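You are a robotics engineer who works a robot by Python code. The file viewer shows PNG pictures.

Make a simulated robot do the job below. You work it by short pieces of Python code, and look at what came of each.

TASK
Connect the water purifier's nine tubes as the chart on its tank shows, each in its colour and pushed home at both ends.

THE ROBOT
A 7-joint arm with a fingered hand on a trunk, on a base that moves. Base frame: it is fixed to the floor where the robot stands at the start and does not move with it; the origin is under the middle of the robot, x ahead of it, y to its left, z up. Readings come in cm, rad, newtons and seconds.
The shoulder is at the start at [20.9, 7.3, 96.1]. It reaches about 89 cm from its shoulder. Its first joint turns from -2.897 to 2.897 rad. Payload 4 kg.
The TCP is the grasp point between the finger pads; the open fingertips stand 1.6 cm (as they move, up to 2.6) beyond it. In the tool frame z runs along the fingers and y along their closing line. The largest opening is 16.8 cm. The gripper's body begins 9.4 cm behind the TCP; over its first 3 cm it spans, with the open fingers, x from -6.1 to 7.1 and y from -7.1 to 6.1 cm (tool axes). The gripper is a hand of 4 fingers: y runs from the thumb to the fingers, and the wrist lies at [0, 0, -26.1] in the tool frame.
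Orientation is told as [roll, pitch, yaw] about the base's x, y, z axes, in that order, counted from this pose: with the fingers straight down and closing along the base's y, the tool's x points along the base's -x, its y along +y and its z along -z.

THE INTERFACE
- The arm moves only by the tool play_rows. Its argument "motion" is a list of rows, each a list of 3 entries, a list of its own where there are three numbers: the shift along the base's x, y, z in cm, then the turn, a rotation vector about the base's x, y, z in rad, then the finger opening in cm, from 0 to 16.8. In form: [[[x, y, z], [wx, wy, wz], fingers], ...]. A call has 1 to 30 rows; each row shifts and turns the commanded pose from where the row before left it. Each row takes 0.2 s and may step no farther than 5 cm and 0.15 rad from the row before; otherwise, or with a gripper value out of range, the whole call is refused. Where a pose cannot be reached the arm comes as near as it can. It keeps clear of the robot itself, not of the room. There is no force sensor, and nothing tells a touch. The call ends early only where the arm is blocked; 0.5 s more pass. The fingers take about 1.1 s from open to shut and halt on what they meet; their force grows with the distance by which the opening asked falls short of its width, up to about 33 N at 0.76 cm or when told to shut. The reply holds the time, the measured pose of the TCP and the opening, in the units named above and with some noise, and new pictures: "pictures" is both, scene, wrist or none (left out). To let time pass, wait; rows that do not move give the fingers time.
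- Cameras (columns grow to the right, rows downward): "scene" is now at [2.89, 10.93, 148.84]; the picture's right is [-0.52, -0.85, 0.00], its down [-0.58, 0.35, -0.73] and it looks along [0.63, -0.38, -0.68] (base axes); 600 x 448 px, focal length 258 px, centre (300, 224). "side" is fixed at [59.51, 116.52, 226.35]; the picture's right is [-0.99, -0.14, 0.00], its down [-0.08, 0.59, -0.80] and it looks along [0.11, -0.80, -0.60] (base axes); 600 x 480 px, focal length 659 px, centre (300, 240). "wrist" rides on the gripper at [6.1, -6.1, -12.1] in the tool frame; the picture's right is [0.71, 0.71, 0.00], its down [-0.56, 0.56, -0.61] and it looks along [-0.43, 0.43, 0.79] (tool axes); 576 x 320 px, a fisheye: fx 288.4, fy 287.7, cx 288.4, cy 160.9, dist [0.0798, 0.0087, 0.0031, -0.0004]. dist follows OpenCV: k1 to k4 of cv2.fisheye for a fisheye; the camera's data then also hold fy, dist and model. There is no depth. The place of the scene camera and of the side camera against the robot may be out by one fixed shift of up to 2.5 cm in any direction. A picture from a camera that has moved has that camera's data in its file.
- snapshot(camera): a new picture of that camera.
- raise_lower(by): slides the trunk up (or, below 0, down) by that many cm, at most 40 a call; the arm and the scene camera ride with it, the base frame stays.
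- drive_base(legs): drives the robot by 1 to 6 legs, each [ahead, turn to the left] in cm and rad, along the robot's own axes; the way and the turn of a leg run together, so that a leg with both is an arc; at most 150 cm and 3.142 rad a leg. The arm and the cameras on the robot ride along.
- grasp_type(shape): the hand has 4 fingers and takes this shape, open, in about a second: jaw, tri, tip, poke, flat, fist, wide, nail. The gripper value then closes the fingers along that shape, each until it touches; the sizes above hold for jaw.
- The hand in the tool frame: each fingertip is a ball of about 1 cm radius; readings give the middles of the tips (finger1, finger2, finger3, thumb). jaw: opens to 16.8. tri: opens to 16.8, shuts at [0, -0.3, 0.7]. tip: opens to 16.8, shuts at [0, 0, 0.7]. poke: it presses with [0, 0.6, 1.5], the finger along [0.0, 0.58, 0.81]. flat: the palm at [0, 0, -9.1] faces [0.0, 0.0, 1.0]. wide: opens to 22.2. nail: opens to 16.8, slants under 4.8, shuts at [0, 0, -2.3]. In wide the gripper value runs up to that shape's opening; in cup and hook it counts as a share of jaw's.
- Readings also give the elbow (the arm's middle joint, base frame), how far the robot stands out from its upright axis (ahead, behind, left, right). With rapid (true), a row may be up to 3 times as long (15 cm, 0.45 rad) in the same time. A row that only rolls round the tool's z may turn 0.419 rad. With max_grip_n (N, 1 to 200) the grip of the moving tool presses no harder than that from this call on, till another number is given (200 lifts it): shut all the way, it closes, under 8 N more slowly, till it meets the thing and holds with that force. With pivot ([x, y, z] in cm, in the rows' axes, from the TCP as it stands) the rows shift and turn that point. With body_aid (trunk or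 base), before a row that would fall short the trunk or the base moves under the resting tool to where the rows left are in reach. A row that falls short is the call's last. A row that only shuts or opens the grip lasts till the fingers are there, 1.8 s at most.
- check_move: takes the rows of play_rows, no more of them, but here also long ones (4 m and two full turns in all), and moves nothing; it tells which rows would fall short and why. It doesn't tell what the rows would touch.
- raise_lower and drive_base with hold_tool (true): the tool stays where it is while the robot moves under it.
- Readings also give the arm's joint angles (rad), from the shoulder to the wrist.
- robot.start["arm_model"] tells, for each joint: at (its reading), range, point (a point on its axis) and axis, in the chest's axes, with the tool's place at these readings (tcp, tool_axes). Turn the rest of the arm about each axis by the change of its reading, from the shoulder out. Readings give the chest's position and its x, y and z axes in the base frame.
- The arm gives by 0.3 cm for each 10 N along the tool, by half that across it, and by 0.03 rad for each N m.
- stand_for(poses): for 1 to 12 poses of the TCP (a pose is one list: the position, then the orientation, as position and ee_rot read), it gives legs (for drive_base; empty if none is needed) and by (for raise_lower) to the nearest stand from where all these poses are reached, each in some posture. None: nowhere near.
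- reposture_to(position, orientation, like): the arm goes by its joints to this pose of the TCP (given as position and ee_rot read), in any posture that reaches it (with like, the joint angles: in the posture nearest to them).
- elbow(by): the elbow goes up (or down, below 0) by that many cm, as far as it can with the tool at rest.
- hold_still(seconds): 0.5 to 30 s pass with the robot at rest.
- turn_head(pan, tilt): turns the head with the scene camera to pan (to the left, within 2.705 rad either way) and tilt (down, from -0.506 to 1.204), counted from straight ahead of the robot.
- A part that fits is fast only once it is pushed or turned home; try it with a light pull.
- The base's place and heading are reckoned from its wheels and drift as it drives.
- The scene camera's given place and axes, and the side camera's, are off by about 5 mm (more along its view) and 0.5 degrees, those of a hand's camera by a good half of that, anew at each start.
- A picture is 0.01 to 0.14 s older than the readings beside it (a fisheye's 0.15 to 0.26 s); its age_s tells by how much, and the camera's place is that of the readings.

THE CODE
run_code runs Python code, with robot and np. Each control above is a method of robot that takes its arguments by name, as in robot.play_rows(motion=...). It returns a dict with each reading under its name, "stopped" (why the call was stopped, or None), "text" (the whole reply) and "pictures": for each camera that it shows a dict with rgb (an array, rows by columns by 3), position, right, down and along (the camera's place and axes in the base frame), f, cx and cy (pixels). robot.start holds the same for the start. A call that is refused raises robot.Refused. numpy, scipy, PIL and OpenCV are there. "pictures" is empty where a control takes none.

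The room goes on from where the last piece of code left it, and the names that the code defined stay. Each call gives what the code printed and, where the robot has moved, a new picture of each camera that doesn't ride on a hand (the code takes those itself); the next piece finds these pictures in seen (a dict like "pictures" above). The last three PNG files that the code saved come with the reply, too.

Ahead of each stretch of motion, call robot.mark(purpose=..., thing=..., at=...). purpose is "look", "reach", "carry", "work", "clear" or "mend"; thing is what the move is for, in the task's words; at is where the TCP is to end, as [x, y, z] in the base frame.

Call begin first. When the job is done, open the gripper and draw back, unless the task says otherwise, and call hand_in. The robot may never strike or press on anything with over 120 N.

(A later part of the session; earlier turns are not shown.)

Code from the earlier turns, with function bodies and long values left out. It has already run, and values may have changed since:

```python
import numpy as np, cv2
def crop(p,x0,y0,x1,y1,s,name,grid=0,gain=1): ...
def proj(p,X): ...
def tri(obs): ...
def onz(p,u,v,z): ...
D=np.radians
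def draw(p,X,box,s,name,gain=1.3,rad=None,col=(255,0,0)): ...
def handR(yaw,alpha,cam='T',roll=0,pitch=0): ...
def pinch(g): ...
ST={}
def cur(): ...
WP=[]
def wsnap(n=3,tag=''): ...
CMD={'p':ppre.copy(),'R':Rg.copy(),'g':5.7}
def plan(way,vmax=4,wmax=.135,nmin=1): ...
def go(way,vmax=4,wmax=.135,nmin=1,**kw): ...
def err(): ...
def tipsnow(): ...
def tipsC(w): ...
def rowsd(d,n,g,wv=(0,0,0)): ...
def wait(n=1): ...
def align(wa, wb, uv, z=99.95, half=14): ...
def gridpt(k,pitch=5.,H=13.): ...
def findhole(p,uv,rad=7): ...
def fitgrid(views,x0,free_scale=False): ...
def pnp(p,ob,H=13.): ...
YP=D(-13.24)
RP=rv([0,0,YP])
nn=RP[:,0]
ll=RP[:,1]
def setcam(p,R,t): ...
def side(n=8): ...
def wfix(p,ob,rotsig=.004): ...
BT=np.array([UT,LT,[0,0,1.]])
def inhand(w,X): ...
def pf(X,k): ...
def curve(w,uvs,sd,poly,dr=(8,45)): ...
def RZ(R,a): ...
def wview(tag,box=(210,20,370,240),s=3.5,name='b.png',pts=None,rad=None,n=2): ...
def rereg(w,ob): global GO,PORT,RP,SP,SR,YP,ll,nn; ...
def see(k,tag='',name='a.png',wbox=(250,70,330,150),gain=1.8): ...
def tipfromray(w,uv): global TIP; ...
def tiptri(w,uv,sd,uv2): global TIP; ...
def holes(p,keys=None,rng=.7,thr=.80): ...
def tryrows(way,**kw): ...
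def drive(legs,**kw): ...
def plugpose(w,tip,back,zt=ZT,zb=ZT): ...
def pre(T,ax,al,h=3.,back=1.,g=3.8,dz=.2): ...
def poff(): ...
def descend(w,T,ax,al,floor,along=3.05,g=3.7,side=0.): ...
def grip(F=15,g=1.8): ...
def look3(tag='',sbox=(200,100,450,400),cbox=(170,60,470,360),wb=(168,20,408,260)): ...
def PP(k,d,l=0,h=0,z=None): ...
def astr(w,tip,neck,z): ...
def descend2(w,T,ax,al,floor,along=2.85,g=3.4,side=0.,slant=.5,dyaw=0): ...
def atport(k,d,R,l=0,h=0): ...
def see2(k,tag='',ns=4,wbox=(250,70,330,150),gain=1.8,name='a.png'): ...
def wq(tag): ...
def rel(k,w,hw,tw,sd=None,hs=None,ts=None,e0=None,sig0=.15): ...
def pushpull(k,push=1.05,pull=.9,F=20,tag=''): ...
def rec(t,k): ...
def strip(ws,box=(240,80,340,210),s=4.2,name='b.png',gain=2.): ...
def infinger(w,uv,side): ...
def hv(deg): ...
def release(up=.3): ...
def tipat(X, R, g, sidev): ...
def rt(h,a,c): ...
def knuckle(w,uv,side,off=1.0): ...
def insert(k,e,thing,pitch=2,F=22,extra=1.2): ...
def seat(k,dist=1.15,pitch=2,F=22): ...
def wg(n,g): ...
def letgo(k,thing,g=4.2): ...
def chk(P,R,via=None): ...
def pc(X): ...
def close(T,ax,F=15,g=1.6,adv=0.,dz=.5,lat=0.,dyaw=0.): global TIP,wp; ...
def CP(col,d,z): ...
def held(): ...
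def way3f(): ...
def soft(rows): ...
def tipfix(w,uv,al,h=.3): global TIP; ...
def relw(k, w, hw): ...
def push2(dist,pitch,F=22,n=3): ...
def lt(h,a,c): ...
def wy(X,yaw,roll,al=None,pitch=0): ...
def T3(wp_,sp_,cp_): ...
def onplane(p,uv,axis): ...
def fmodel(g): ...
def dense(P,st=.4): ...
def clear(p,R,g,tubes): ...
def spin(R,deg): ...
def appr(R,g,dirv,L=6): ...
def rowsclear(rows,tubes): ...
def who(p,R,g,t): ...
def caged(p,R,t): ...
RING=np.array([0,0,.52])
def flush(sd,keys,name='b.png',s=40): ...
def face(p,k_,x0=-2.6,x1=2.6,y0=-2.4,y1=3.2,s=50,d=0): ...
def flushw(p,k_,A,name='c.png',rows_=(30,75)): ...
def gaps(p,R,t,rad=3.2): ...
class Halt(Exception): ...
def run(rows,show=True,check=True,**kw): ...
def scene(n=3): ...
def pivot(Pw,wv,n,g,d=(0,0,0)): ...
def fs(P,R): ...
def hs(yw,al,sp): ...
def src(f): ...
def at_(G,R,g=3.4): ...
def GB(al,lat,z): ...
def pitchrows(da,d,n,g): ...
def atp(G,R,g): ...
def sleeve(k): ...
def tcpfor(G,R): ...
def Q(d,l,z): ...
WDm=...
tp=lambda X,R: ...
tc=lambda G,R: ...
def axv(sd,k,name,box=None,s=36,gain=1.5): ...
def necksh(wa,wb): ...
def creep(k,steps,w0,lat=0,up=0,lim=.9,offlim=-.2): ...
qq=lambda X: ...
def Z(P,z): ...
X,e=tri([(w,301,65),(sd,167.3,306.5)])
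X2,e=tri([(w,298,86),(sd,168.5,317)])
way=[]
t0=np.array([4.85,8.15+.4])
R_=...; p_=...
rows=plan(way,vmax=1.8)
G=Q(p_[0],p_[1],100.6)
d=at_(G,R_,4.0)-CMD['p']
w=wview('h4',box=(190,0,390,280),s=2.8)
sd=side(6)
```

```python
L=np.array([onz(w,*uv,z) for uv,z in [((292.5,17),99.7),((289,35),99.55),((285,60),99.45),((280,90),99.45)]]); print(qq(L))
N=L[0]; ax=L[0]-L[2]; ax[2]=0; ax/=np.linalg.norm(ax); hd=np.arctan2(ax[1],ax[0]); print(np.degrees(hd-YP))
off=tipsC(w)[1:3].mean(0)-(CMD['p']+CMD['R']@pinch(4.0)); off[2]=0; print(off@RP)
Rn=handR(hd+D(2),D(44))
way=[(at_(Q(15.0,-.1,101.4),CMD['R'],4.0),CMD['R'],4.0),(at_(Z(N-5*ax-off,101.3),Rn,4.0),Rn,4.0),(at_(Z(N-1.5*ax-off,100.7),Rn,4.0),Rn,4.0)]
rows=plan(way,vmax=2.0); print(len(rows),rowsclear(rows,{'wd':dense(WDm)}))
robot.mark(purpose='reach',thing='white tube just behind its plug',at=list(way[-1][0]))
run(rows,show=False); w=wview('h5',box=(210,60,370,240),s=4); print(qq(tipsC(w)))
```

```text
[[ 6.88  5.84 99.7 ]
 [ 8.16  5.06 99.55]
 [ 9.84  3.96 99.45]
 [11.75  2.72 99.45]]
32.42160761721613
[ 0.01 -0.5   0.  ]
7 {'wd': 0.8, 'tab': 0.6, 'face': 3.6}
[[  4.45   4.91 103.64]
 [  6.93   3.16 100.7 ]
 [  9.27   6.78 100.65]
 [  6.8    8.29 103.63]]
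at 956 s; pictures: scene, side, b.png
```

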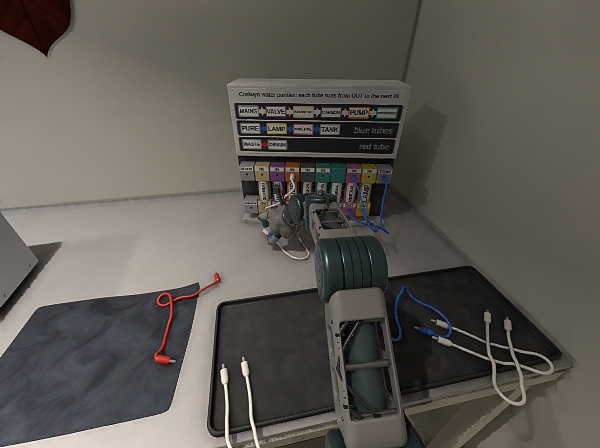

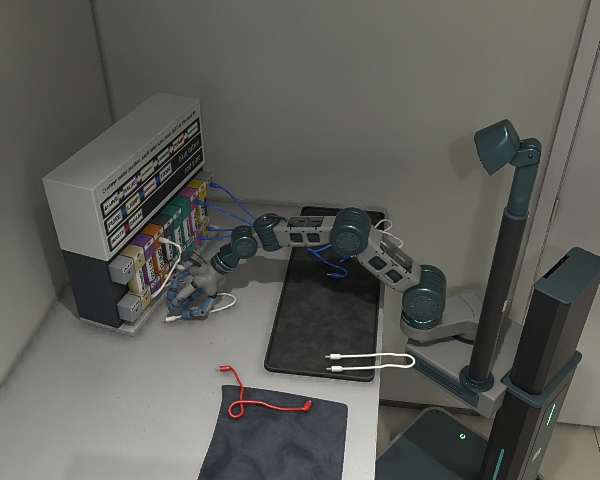

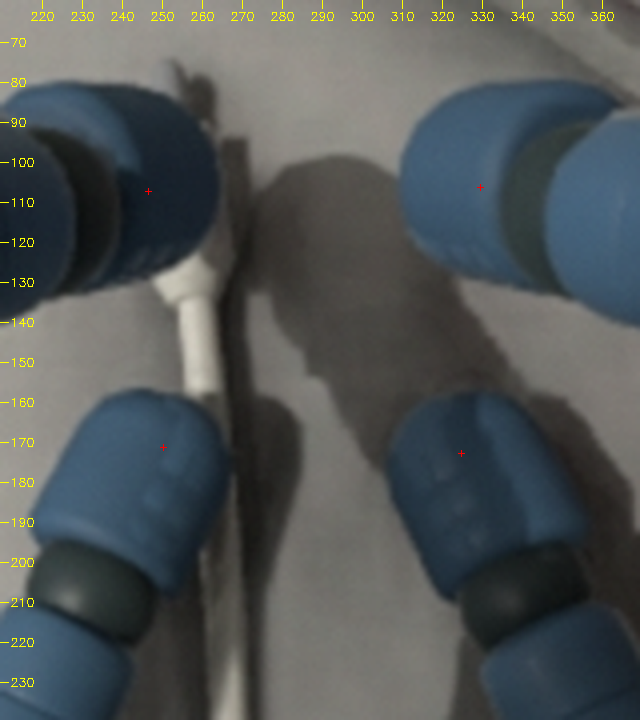

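```python
L=np.array([onz(w,*uv,z) for uv,z in [((258.5,133),99.7),((260,155),99.6),((265,210),99.45),((267,238),99.45)]]); print(qq(L))
N=L[0]; ax=L[0]-L[2]; ax[2]=0; ax/=np.linalg.norm(ax); hd=np.arctan2(ax[1],ax[0]); print(np.degrees(hd-YP))
off=tipsC(w)[1:3].mean(0)-(CMD['p']+CMD['R']@pinch(4.0)); off[2]=0; print(off@RP)
Rn=handR(YP+D(36),D(44))
way=[(at_(Z(N-1.6*ax-off,100.75),Rn,3.6),Rn,3.4),(at_(Z(N-1.25*ax-off,100.15),Rn,3.4),Rn,3.4)]
rows=plan(way,vmax=1.2); rows=[[a,b,3.4] for a,b,c in rows]; print(len(rows),rowsclear(rows,{'wd':dense(WDm)}))
run(rows+wg(1,3.4),show=False); w=wview('h6',box=(210,60,370,240),s=4); print(qq(tipsC(w)))
```

```text
[[ 7.    7.92 99.7 ]
 [ 8.09  7.05 99.6 ]
 [10.71  4.87 99.45]
 [12.07  3.79 99.45]]
39.44700209989671
[ 0.06 -0.56  0.  ]
4 {'wd': 0.6, 'tab': 0.0, 'face': 3.8}
[[  4.81   7.33 103.03]
 [  6.96   5.92 100.65]
 [  9.02   8.85 100.33]
 [  6.95  10.36 102.96]]
at 958 s; pictures: scene, side, b.png
```

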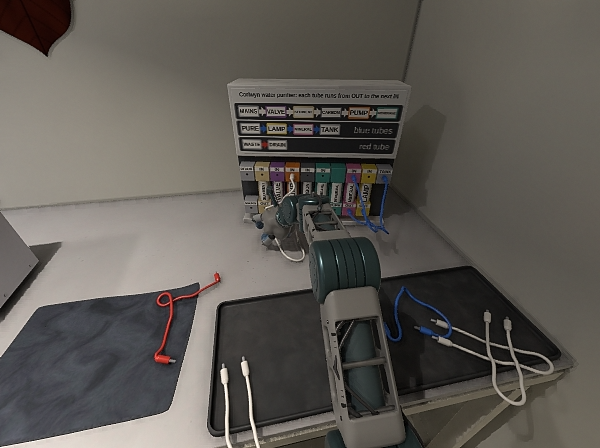

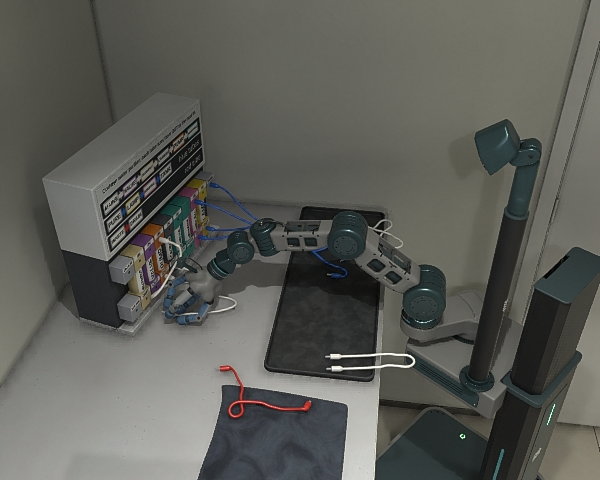

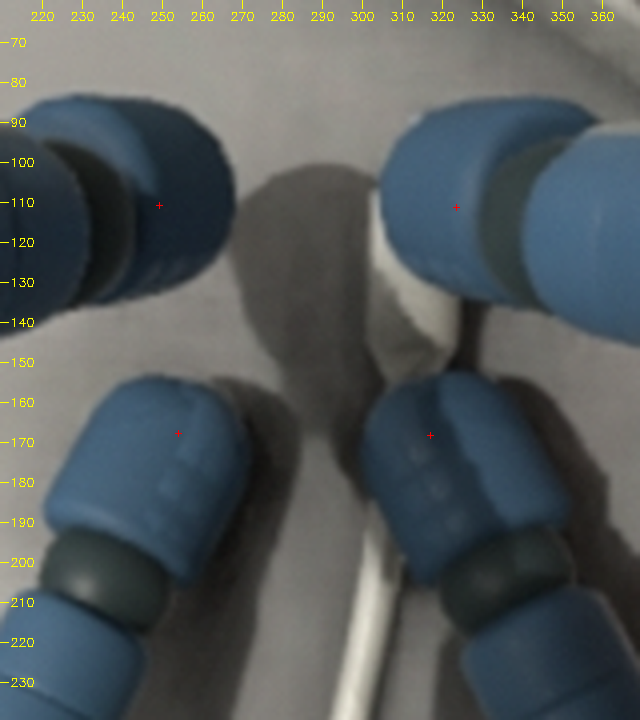

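```python
L=np.array([onz(w,*uv,z) for uv,z in [((312,155),99.7),((304,195),99.45),((300,215),99.45),((296,238),99.45)]]); print(qq(L))
N=L[0]; ax=L[0]-L[2]; ax[2]=0; ax/=np.linalg.norm(ax); hd=np.arctan2(ax[1],ax[0]); print(np.degrees(hd-YP))
off=-.45*ll; Rn=handR(YP+D(32),D(44))
way=[(CMD['p']+[0,0,.9],CMD['R'],3.4),(at_(Z(N-1.3*ax-off,100.9),Rn,3.4),Rn,3.4)]
rows=plan(way,vmax=1.0); print(len(rows),rowsclear(rows,{'wd':dense(WDm)}))
run(rows+wg(1,3.4),show=False); w=wview('h7',box=(210,60,370,240),s=4); print(qq(tipsC(w)))
```

```text
[[ 6.34  6.61 99.7 ]
 [ 8.55  5.6  99.45]
 [ 9.66  5.09 99.45]
 [10.91  4.47 99.45]]
24.663675236331958
4 {'wd': 0.3, 'tab': 0.2, 'face': 3.3}
[[  4.31   5.95 103.62]
 [  6.34   4.51 100.78]
 [  8.4    7.78 100.93]
 [  6.22   9.12 103.56]]
at 960 s; pictures: scene, side, b.png
```

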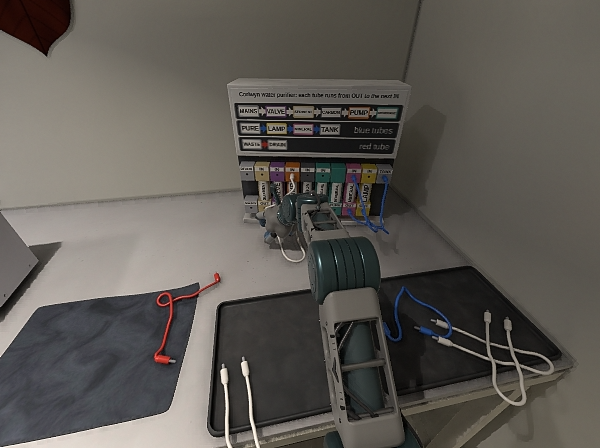

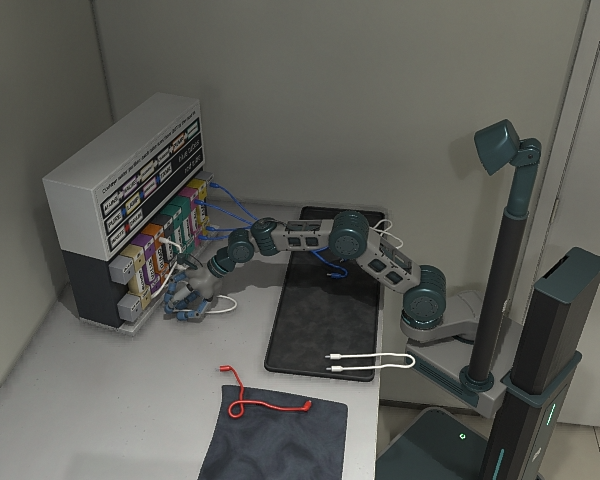

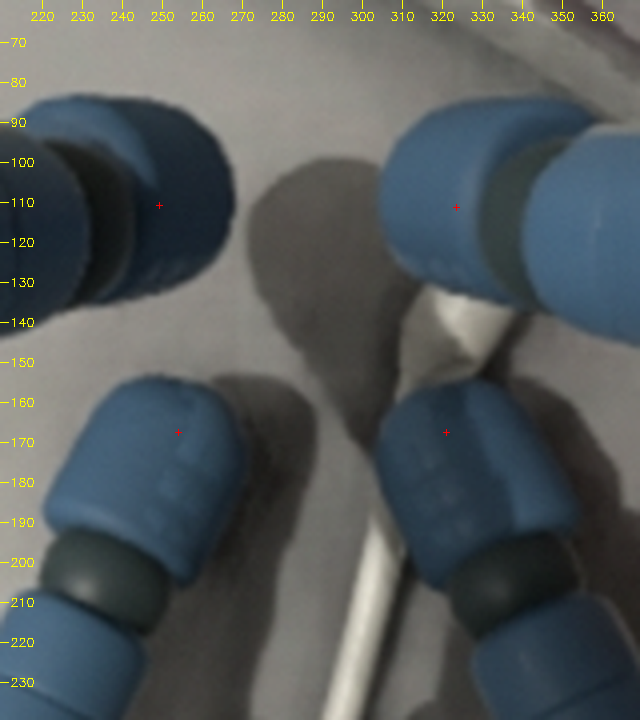

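```python
sd=side(10); sc=scene(5); w=wsnap(3,'h8'); crop(sd,145,255,250,335,9,'a.png',grid=10,gain=1.3); crop(sc,250,195,330,272,10,'b.png',grid=10,gain=1.4); crop(w,160,0,576,320,2.4,'c.png',grid=20,gain=1.8)
```

```text
at 960 s; pictures: a.png, b.png, c.png
```

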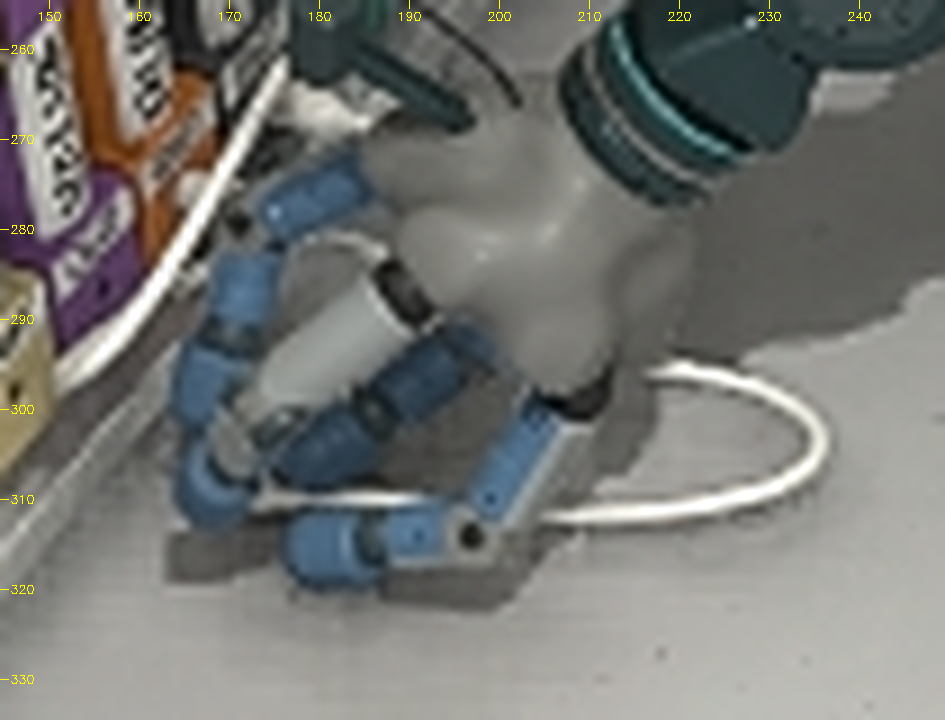

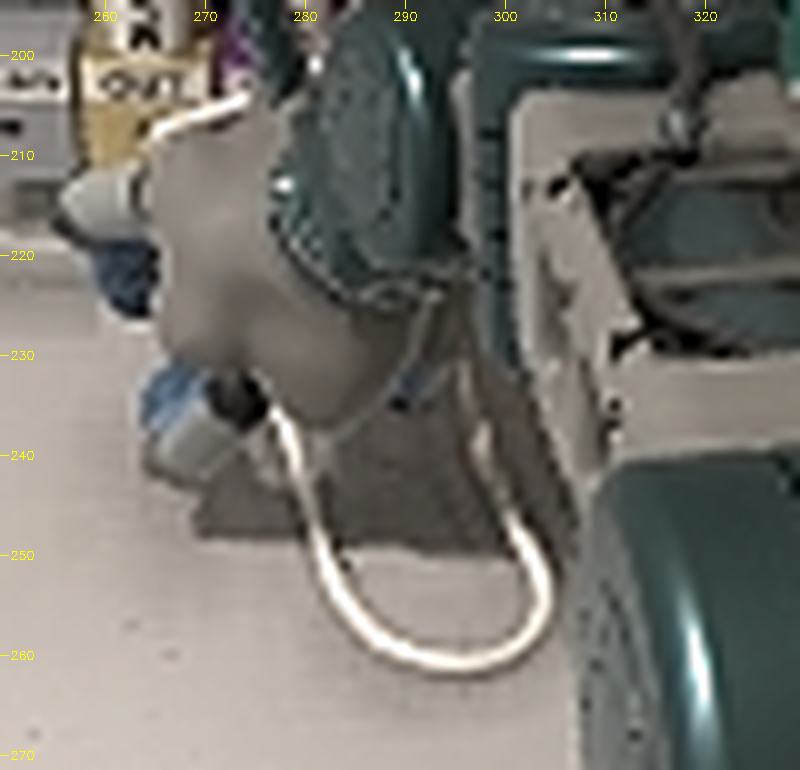

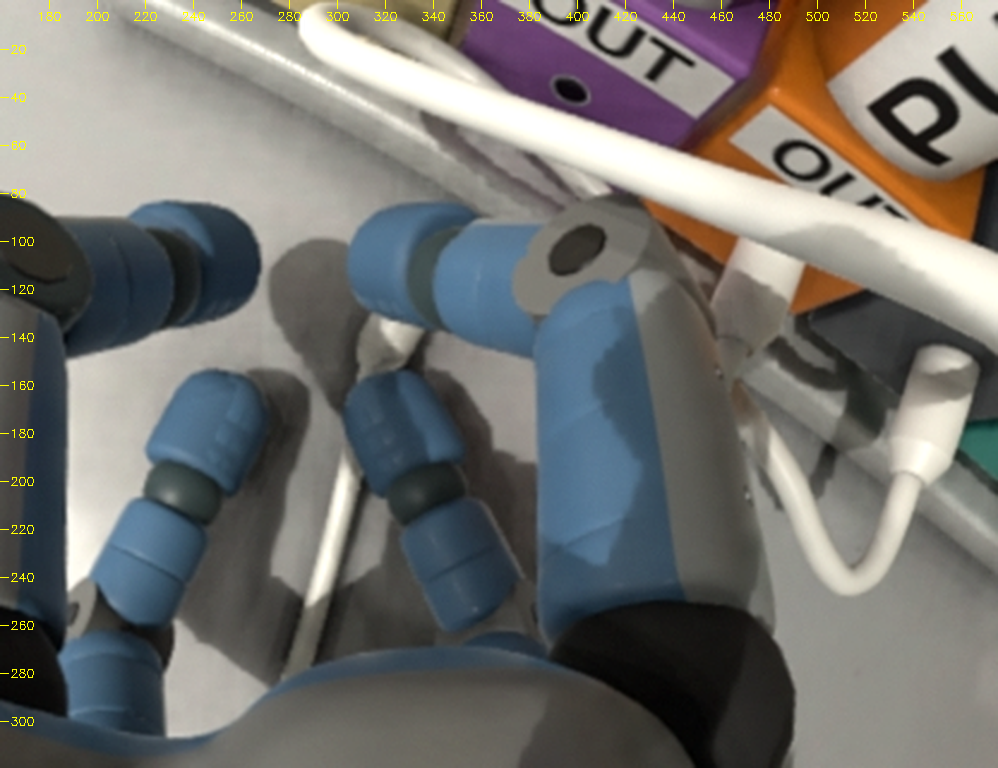

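```python
poly=[(168,309.5),(175,309.7),(183,309.8),(190,310.1),(205,311.8),(220,311.5)]
print(qq(curve(w,[(310,160),(304.5,195),(300,215),(295,238),(290,260)],sd,poly)))
print(qq(tipsC(w)))
print(qq(np.array([onz(w,*uv,99.75) for uv in [(314,156),(324,140)]])))
```

```text
[[ 6.12  5.32 99.72]
 [ 8.13  4.47 99.59]
 [ 9.32  4.06 99.57]
 [10.7   3.56 99.36]
 [12.07  3.08 99.18]]
[[  4.3    5.96 103.63]
 [  6.34   4.51 100.79]
 [  8.4    7.79 100.94]
 [  6.22   9.13 103.57]]
[[ 5.78  5.24 99.75]
 [ 4.58  5.23 99.75]]
at 960 s; pictures: none, as the robot has not moved
```

```python
N=Q(5.85,5.27,99.7); hd=YP+D(22); ax=np.array([np.cos(hd),np.sin(hd),0]); off=-.45*ll; Rn=handR(YP+D(25),D(44))
way=[(CMD['p']+[0,0,.9]-.3*nn,CMD['R'],3.4),(at_(Z(N-1.6*ax-off,101.6),Rn,3.4),Rn,3.4),(at_(Z(N-1.4*ax-off,101.0),Rn,3.4),Rn,3.4)]
rows=plan(way,vmax=1.0); print(len(rows),rowsclear(rows,{'wd':dense(WDm)}))
run(rows+wg(1,3.4),show=False); w=wview('h9',box=(210,60,370,240),s=4); print(qq(tipsC(w)))
```

```text
5 {'wd': 0.1, 'tab': 0.9, 'face': 3.0}
[[  3.92   4.27 103.73]
 [  6.2    3.16 100.99]
 [  7.78   6.56 101.04]
 [  5.46   7.65 103.66]]
at 962 s; pictures: scene, side, b.png
```

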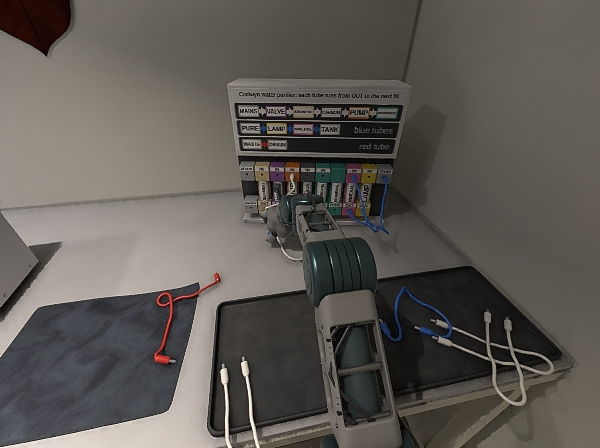

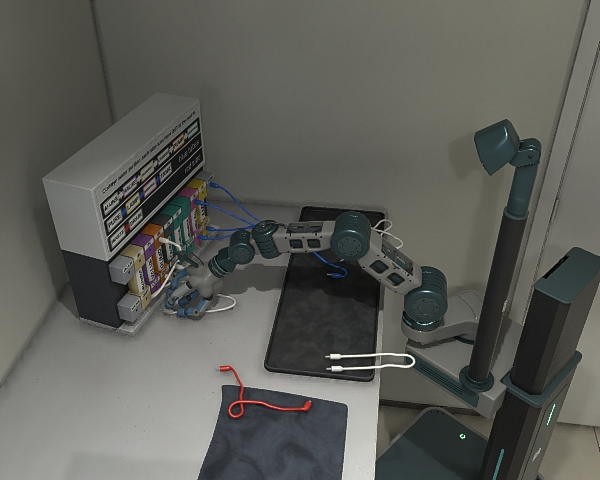

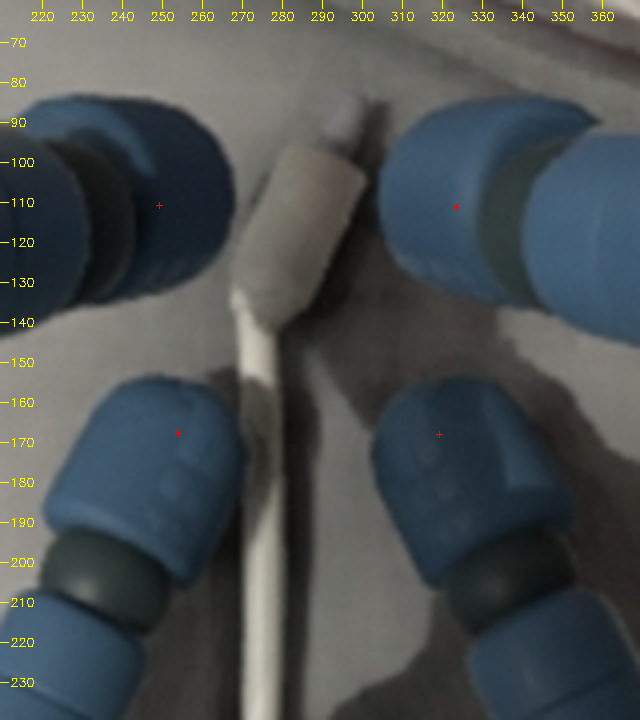

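```python
L=np.array([onz(w,*uv,z) for uv,z in [((273.5,138),99.7),((274.5,160),99.6),((275,200),99.45)]]); print(qq(L))
N=L[0]; hd=YP+D(25); ax=np.array([np.cos(hd),np.sin(hd),0]); lv=np.array([-ax[1],ax[0],0])
m=tipsC(w)[1:3].mean(0); print('along',(N-m)@ax,'lat',(N-m)@lv)
d=((N-m)@ax-1.25)*ax+((N-m)@lv*.7)*lv+[0,0,100.2-m[2]]
run(rowsd(d*[.7,.7,.3],1,3.4)+rowsd(d*[.3,.3,.7],1,3.4)+wg(1,3.4),show=False); w=wview('h10',box=(210,60,370,240),s=4); print(qq(tipsC(w)))
```

```text
[[ 5.49  6.49 99.7 ]
 [ 6.72  5.84 99.6 ]
 [ 8.96  4.75 99.45]]
along 2.0480394413629814 lat 0.8457241341326264
[[  3.54   5.12 102.87]
 [  5.81   4.01 100.12]
 [  7.4    7.41 100.17]
 [  5.07   8.49 102.8 ]]
at 963 s; pictures: scene, side, b.png
```

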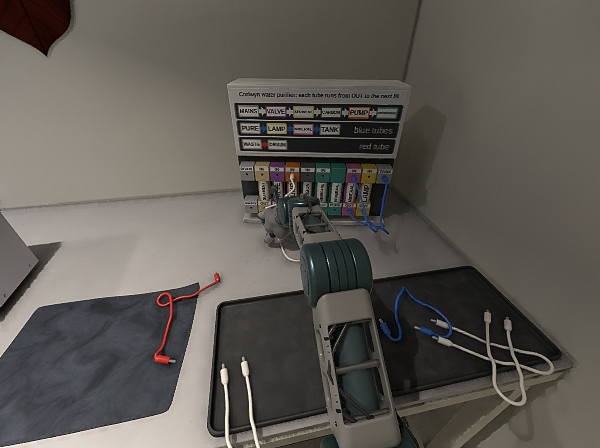

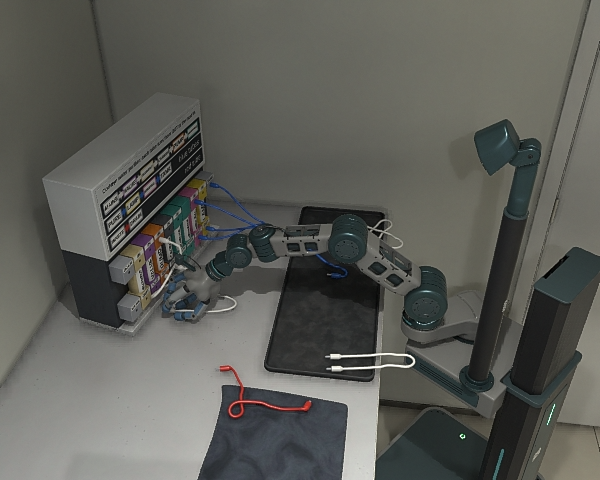

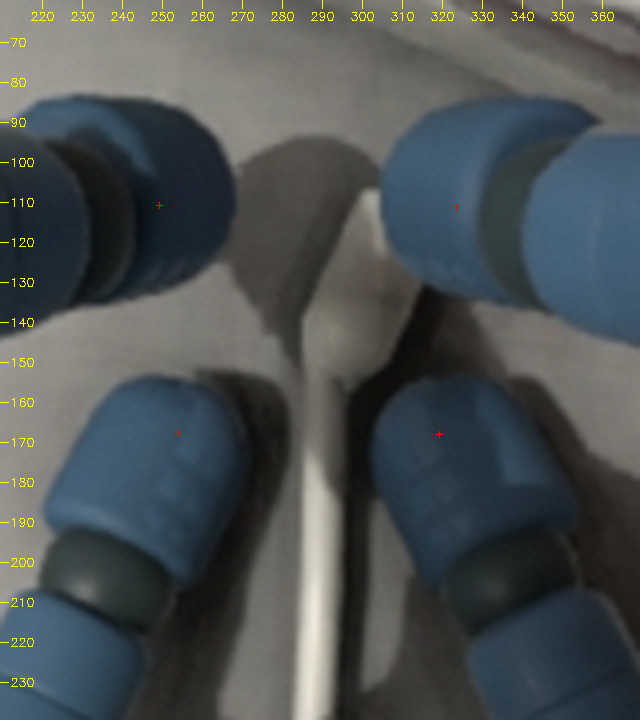

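```python
R_=CMD['R']; G=CMD['p']+R_@pinch(3.4)-.15*lv-.05*ax; G[2]-=.29; print(qq(G))
d=at_(G,R_,.5)-CMD['p']
run(rowsd(d*.5,1,2.0)+rowsd(d*.5,1,.5)+wg(2,.5),max_grip_n=10,show=False,check=False); held(); w=wview('h11',box=(210,60,370,240),s=4); print(qq(tipsC(w)),(np.array(ST['fingertips'])@BT.T).round(2).tolist())
```

```text
[[ 6.66  5.91 99.89]]
t 963.7 d 1.85 g 1.3
[[  5.57   5.23 101.18]
 [  6.36   4.5  100.01]
 [  7.15   6.18 100.05]
 [  6.05   6.45 101.31]] [[0.62, -0.57, 0.44], [-0.94, -0.9, 0.52], [-0.91, 0.95, 0.49], [0.76, 0.74, 0.41]]
at 964 s; pictures: scene, side, b.png
```

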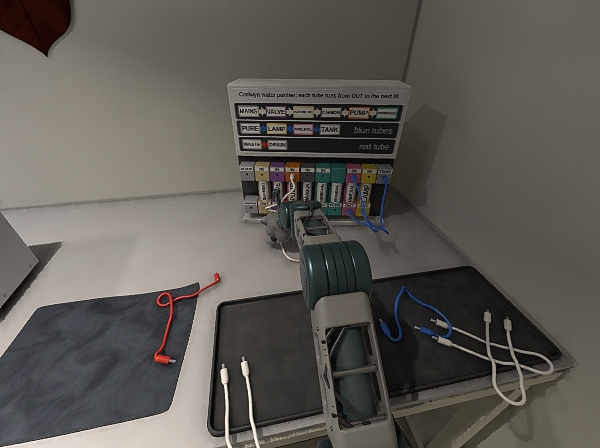

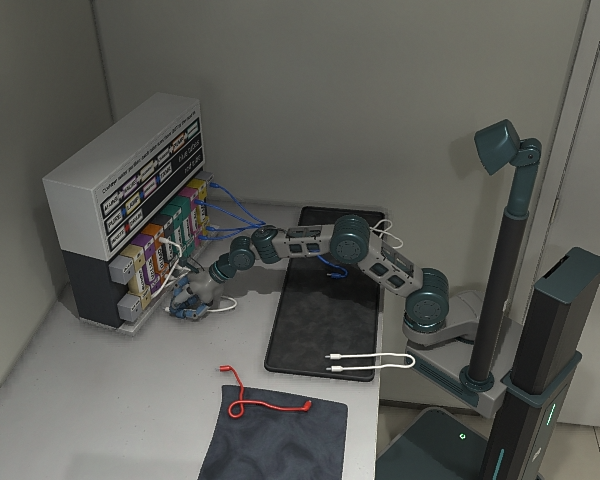

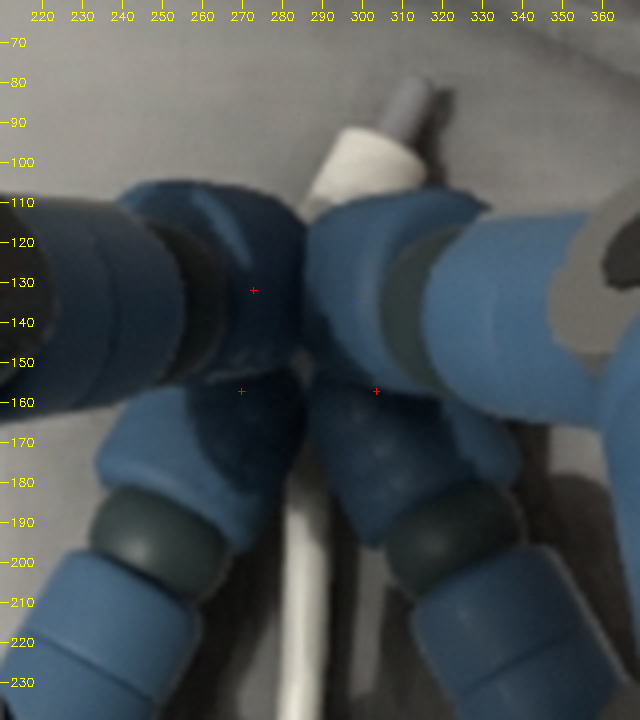

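```python
T=onz(w,312.8,79.5,99.75); S=onz(w,305,98,99.75); a=(T-S)/np.linalg.norm(T-S); Nn=T-4.15*a; m=tipsC(w)[1:3].mean(0); print('neck',qq(Nn),'rel',(Nn-m)@ax,(Nn-m)@lv,'hand',BT@(w['Rt'].T@(Nn-w['pt'])))
way=[]
for (d_,l_,z_,yw,al) in [(7.2,5.7,101.8,25,45),(9.8,5.7,104.6,23,54),(12.6,5.6,105.5,21,66),(13.8,5.5,105.2,20,73)]:
    R_=handR(YP+D(yw),D(al)); way.append((at_(Q(d_,l_,z_),R_,.5),R_,.5))
rows=plan(way,vmax=1.8,wmax=.11); print(len(rows),rowsclear(rows,{'wd':dense(WDm)}))
print(robot.check_move(motion=rows+rowsd([0,0,-4.5],2,.5)+rowsd(-ax*1.5,1,.5))['text'][:400])
```

```text
neck [[ 5.96  5.74 99.75]] rel 0.8866505849979507 0.02878962690223848 hand [-0.51  0.05  1.34]
8 {'wd': 1.8, 'tab': 0.2, 'face': 4.3}
would fall short: row 8 (row 8: the arm can't take that pose from this posture; short by 0.3 cm and 0.035 rad; another posture of the arm reaches the last pose; with body_aid the robot looks for a place from which the rows are in reach)
fingertips at the last pose, as now bent (base frame): [[101.5, -12.8, 101.4], [100.1, -13.2, 100.9], [99.8, -11.4, 100.9], [101.4, -11.4, 101.5]]
at 967 s; pictures: scene, side
```

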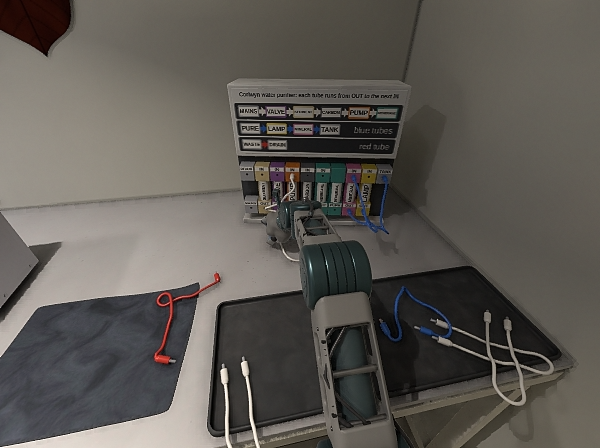

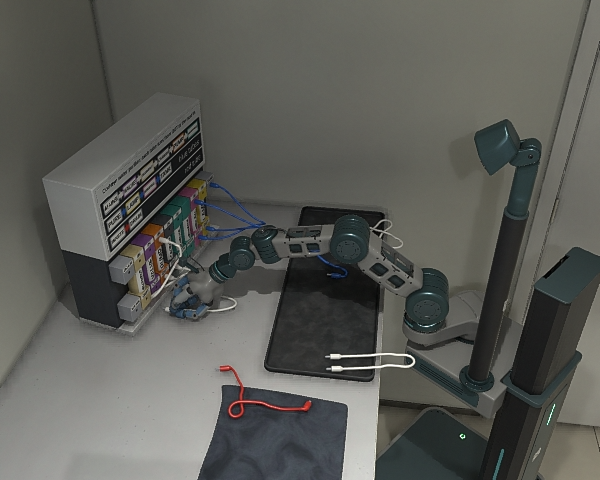

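```python
def mk(d1,l1,yw1,al1):
    way=[]
    for f,z_ in [(.08,101.8),(.42,104.6),(.82,105.4),(1,105.1)]:
        fa={.08:.03,.42:.35,.82:.77,1:1}[f]; R_=handR(YP+D(25+(yw1-25)*f),D(44+(al1-44)*fa)); way.append((at_(Q(6.66+(d1-6.66)*f,5.8+(l1-5.8)*f,z_),R_,.5),R_,.5))
    return plan(way,vmax=1.8,wmax=.11)
for c in [(15,5,20,72),(14,4,12,72),(15,3,15,74),(16.5,3,15,76),(14,5,20,69)]:
    rows=mk(*c); print(c,robot.check_move(motion=rows+rowsd([0,0,-4],2,.5)+rowsd(-ax*1.5,1,.5))['text'][:130])
```

```text
(15, 5, 20, 72) every row is in reach
fingertips at the last pose, as now bent (base frame): [[100.2, -13.0, 101.8], [98.8, -13.4, 101.3], [98.6, 
(14, 4, 12, 72) would fall short: row 8 (row 8: the arm can't take that pose from this posture; short by 0.4 cm and 0.052 rad; another posture of 
(15, 3, 15, 74) every row is in reach
fingertips at the last pose, as now bent (base frame): [[99.7, -15.1, 101.8], [98.2, -15.4, 101.3], [98.2, -
(16.5, 3, 15, 76) every row is in reach
fingertips at the last pose, as now bent (base frame): [[98.3, -14.7, 101.7], [96.8, -15.0, 101.3], [96.7, -
(14, 5, 20, 69) every row is in reach
fingertips at the last pose, as now bent (base frame): [[101.1, -13.2, 101.9], [99.7, -13.7, 101.3], [99.5,
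at 969 s; pictures: scene, side
```

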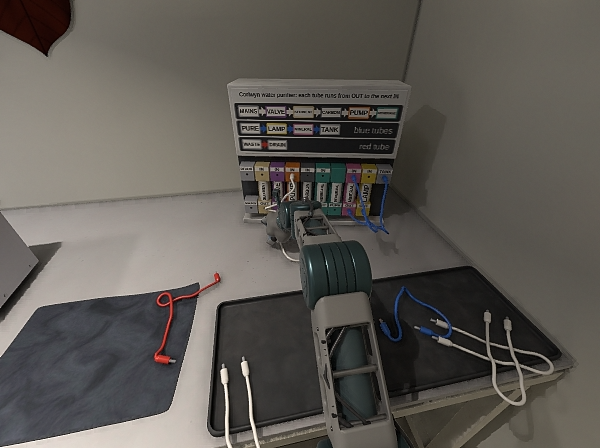

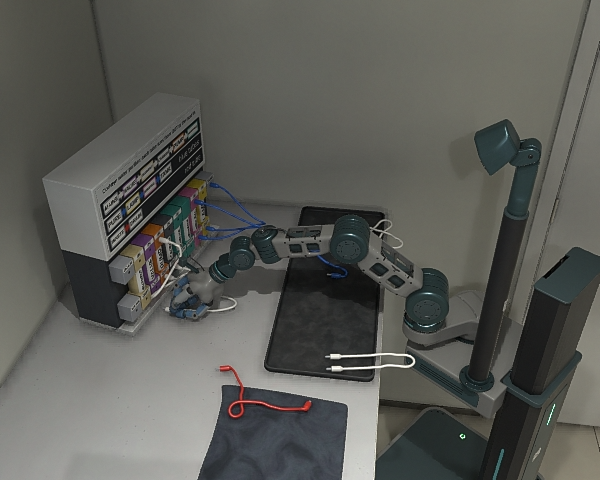

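```python
rows=mk(15,5,20,72)
robot.mark(purpose='carry',thing='white plug, to stand it on its tip and take it in four fingers',at=list(at_(Q(15,5,102),handR(YP+D(20),D(72)),.5)))
run(rows+wait(1),show=False,check=False); held(); w=wview('h12',box=(210,60,370,240),s=4); sd=side(6); sc=scene(3)
u=np.round(proj(sd,CMD['p'])).astype(int); crop(sd,u[0]-25,u[1]-15,u[0]+35,u[1]+30,14,'a.png',grid=5,gain=1.3); print(qq(tipsC(w)))
```

```text
t 971.4 d 1.82 g 0.72
[[ 13.41   4.49 105.65]
 [ 14.73   3.79 105.03]
 [ 15.44   5.46 105.02]
 [ 13.92   5.8  105.62]]
at 974 s; pictures: scene, side, b.png, a.png
```

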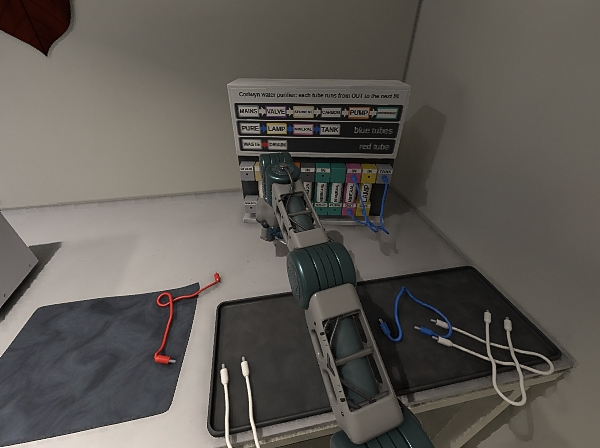

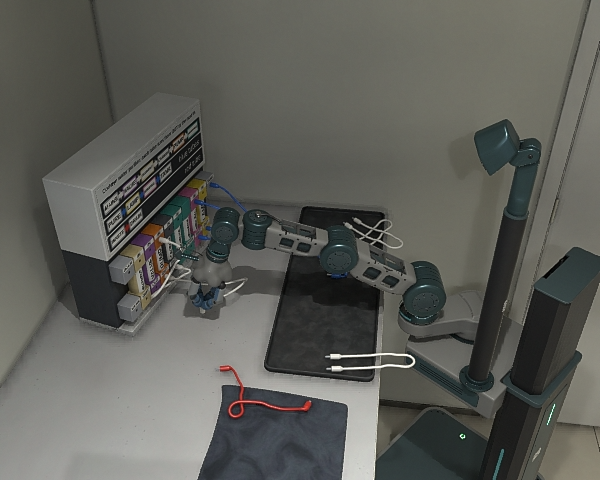

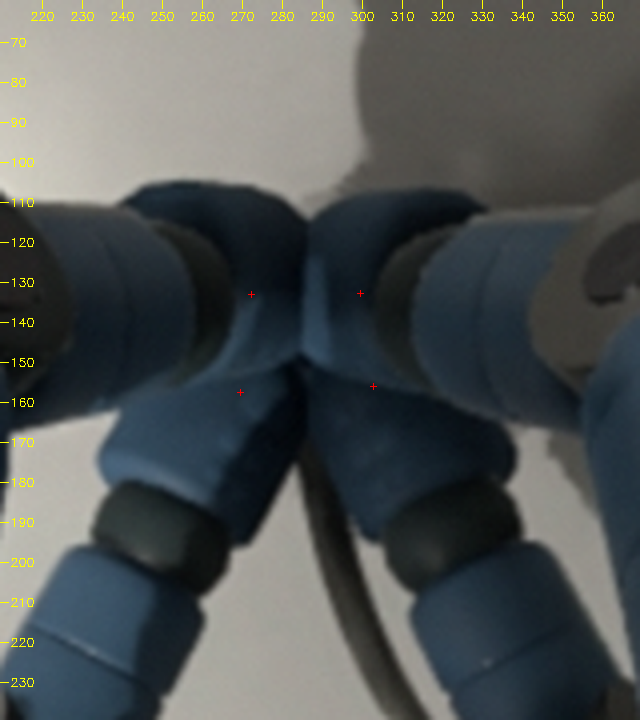

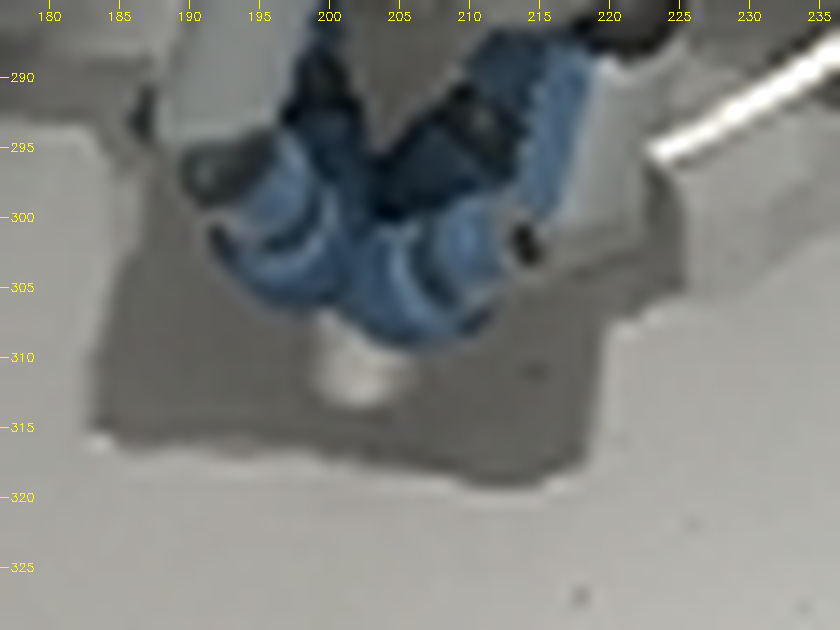

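```python
hd=YP+D(20); ax=np.array([np.cos(hd),np.sin(hd),0]); lv=np.array([-ax[1],ax[0],0])
robot.mark(purpose='work',thing='white plug, pushed into the four fingertips',at=list(CMD['p']+[0,0,-3.4]))
run(rowsd([0,0,-1.25],2,.5)+rowsd(-.45*ax+[0,0,-.15],1,.5)+rowsd([0,0,-.5],2,.5),show=False,check=False); held()
w=wq('h13'); sd=side(5); draw(w,tipsC(w),(210,60,370,240),4,'b.png',1.5); print(qq(tipsC(w)),w['pt']-CMD['p'],(np.array(ST['fingertips'])@BT.T).round(2).tolist())
crop(sd,u[0]-25,u[1]-15,u[0]+35,u[1]+30,14,'a.png',grid=5,gain=1.3)
```

```text
t 975.5 d 1.82 g 0.71
[[ 13.71   4.36 104.09]
 [ 15.03   3.66 103.47]
 [ 15.74   5.33 103.46]
 [ 14.22   5.67 104.07]] [ 0.12 -0.38  0.19] [[0.7, -0.64, 0.45], [-0.9, -0.86, 0.59], [-0.99, 0.96, 0.56], [0.67, 0.76, 0.46]]
at 976 s; pictures: scene, side, b.png, a.png
```

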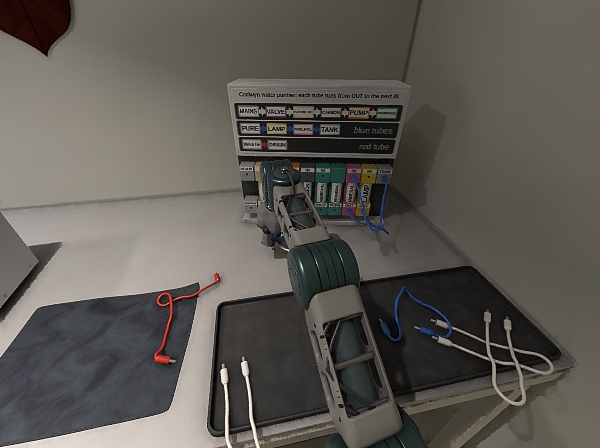

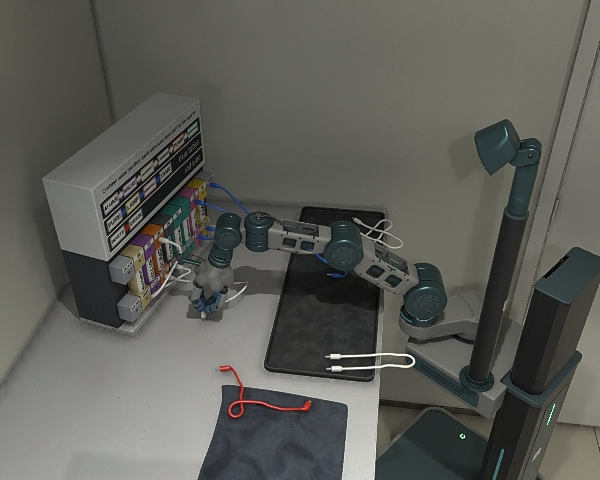

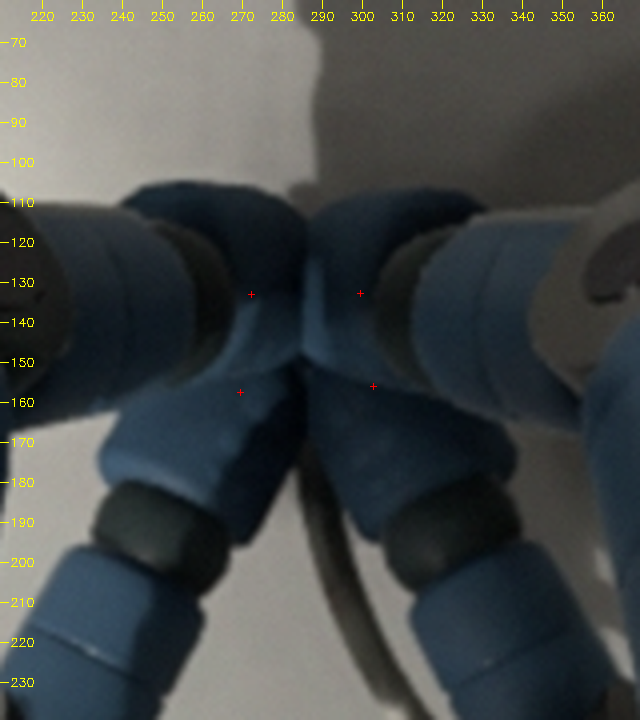

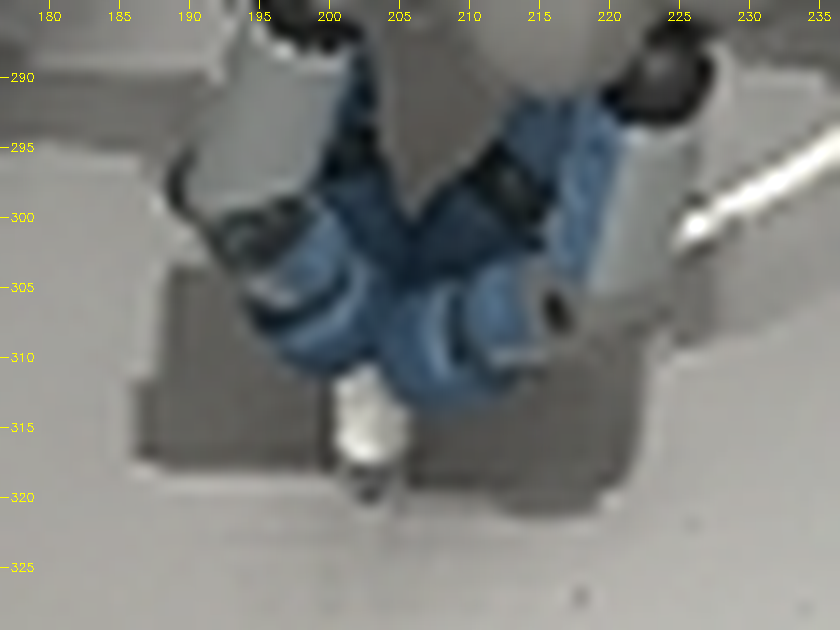

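```python
Tt=onz(sd,203,320,99.15); C=w['pt']+w['Rt']@RING; print(qq(Tt),qq(C),'lean fwd',(Tt-C)@ax,'left',(Tt-C)@lv)
dn=np.array([0,0,-1.])
run(rowsd(dn*.25,1,.5)+rowsd(dn*.55-.1*ax,1,1.2)+rowsd(dn*.6-.15*ax,1,1.9)+rowsd(dn*.15,1,1.9),show=False,check=False); held()
w=wq('h14'); sd=side(5); draw(w,tipsC(w),(210,60,370,240),4,'b.png',1.5); print(qq(tipsC(w)),w['pt']-CMD['p'],(np.array(ST['fingertips'])@BT.T).round(2).tolist())
crop(sd,u[0]-25,u[1]-15,u[0]+35,u[1]+30,14,'a.png',grid=5,gain=1.3)
```

```text
[[14.35  5.9  99.15]] [[ 14.54   4.75 103.81]] lean fwd 0.57501679438133 left 1.0189071848562286
t 976.9 d 2.91 g 2.01
[[ 13.34   3.88 102.34]
 [ 15.73   2.77 101.37]
 [ 16.72   5.51 101.41]
 [ 14.2    6.43 102.26]] [-0.1  -0.36 -0.06] [[1.33, -1.27, 0.6], [-1.46, -1.49, 0.72], [-1.44, 1.42, 0.68], [1.37, 1.41, 0.69]]
at 977 s; pictures: scene, side, b.png, a.png
```

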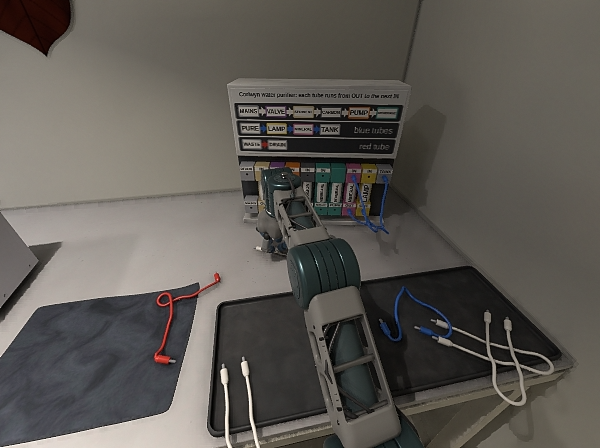

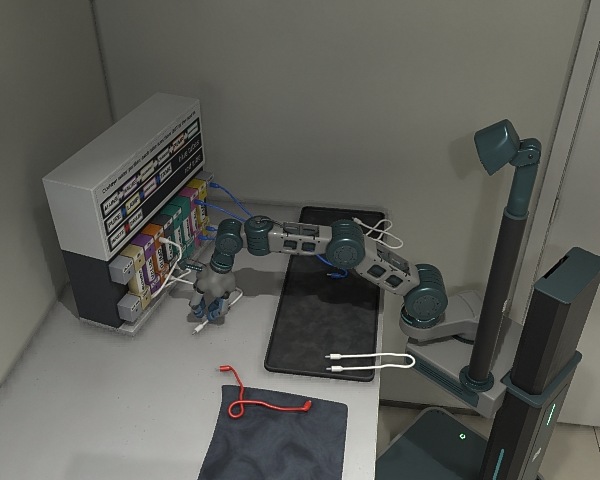

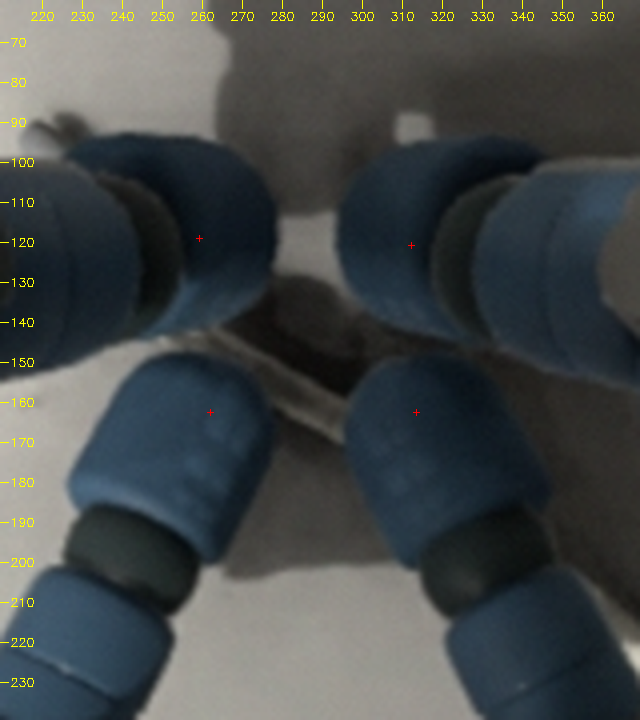

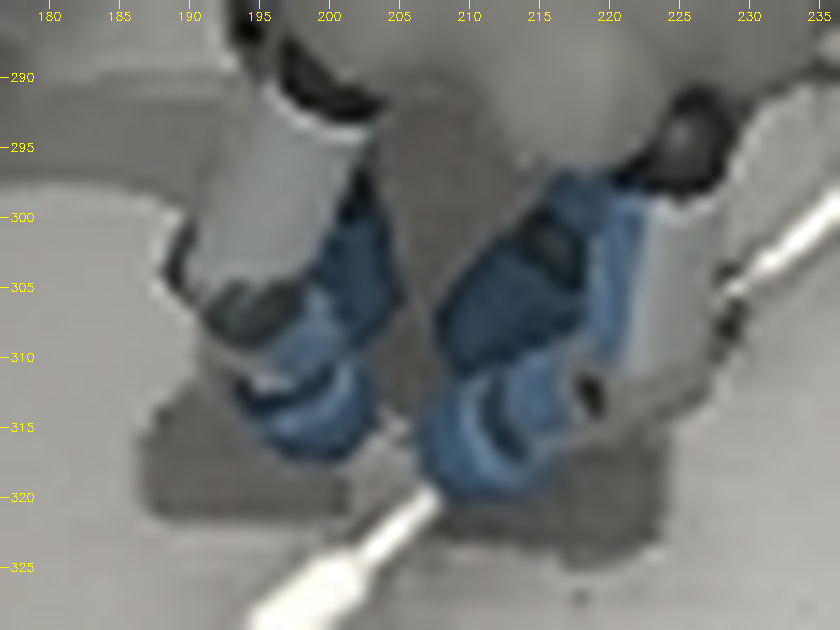

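```python
sd=side(10); sc=scene(5); w=wsnap(3,'h15'); crop(sd,160,265,260,345,9,'a.png',grid=10,gain=1.2); crop(w,140,0,576,320,2.2,'c.png',grid=20,gain=1.6)
print(qq(np.array([onz(sd,*uv,z) for uv,z in [((202.5,324),99.7),((207,320),99.5)]])))
print(qq(np.array([onz(w,*uv,z) for uv,z in [((216,92),99.75),((265,146),99.5),((294,165),99.45)]])))
x=[y for y in WP if y['tag']=='h12'][-1]; Nn=x['pt']+x['Rt']@(BT.T@np.array([-.51,.05,1.34])); print('hang pred',proj(sd,Nn),proj(sd,Nn-[0,0,2.75]))
```

```text
[[15.26  7.84 99.7 ]
 [15.57  5.82 99.5 ]]
[[14.06  9.41 99.75]
 [16.32  5.59 99.5 ]
 [16.9   3.44 99.45]]
hang pred [203.57 303.32] [204.42 310.8 ]
at 977 s; pictures: a.png, c.png
```

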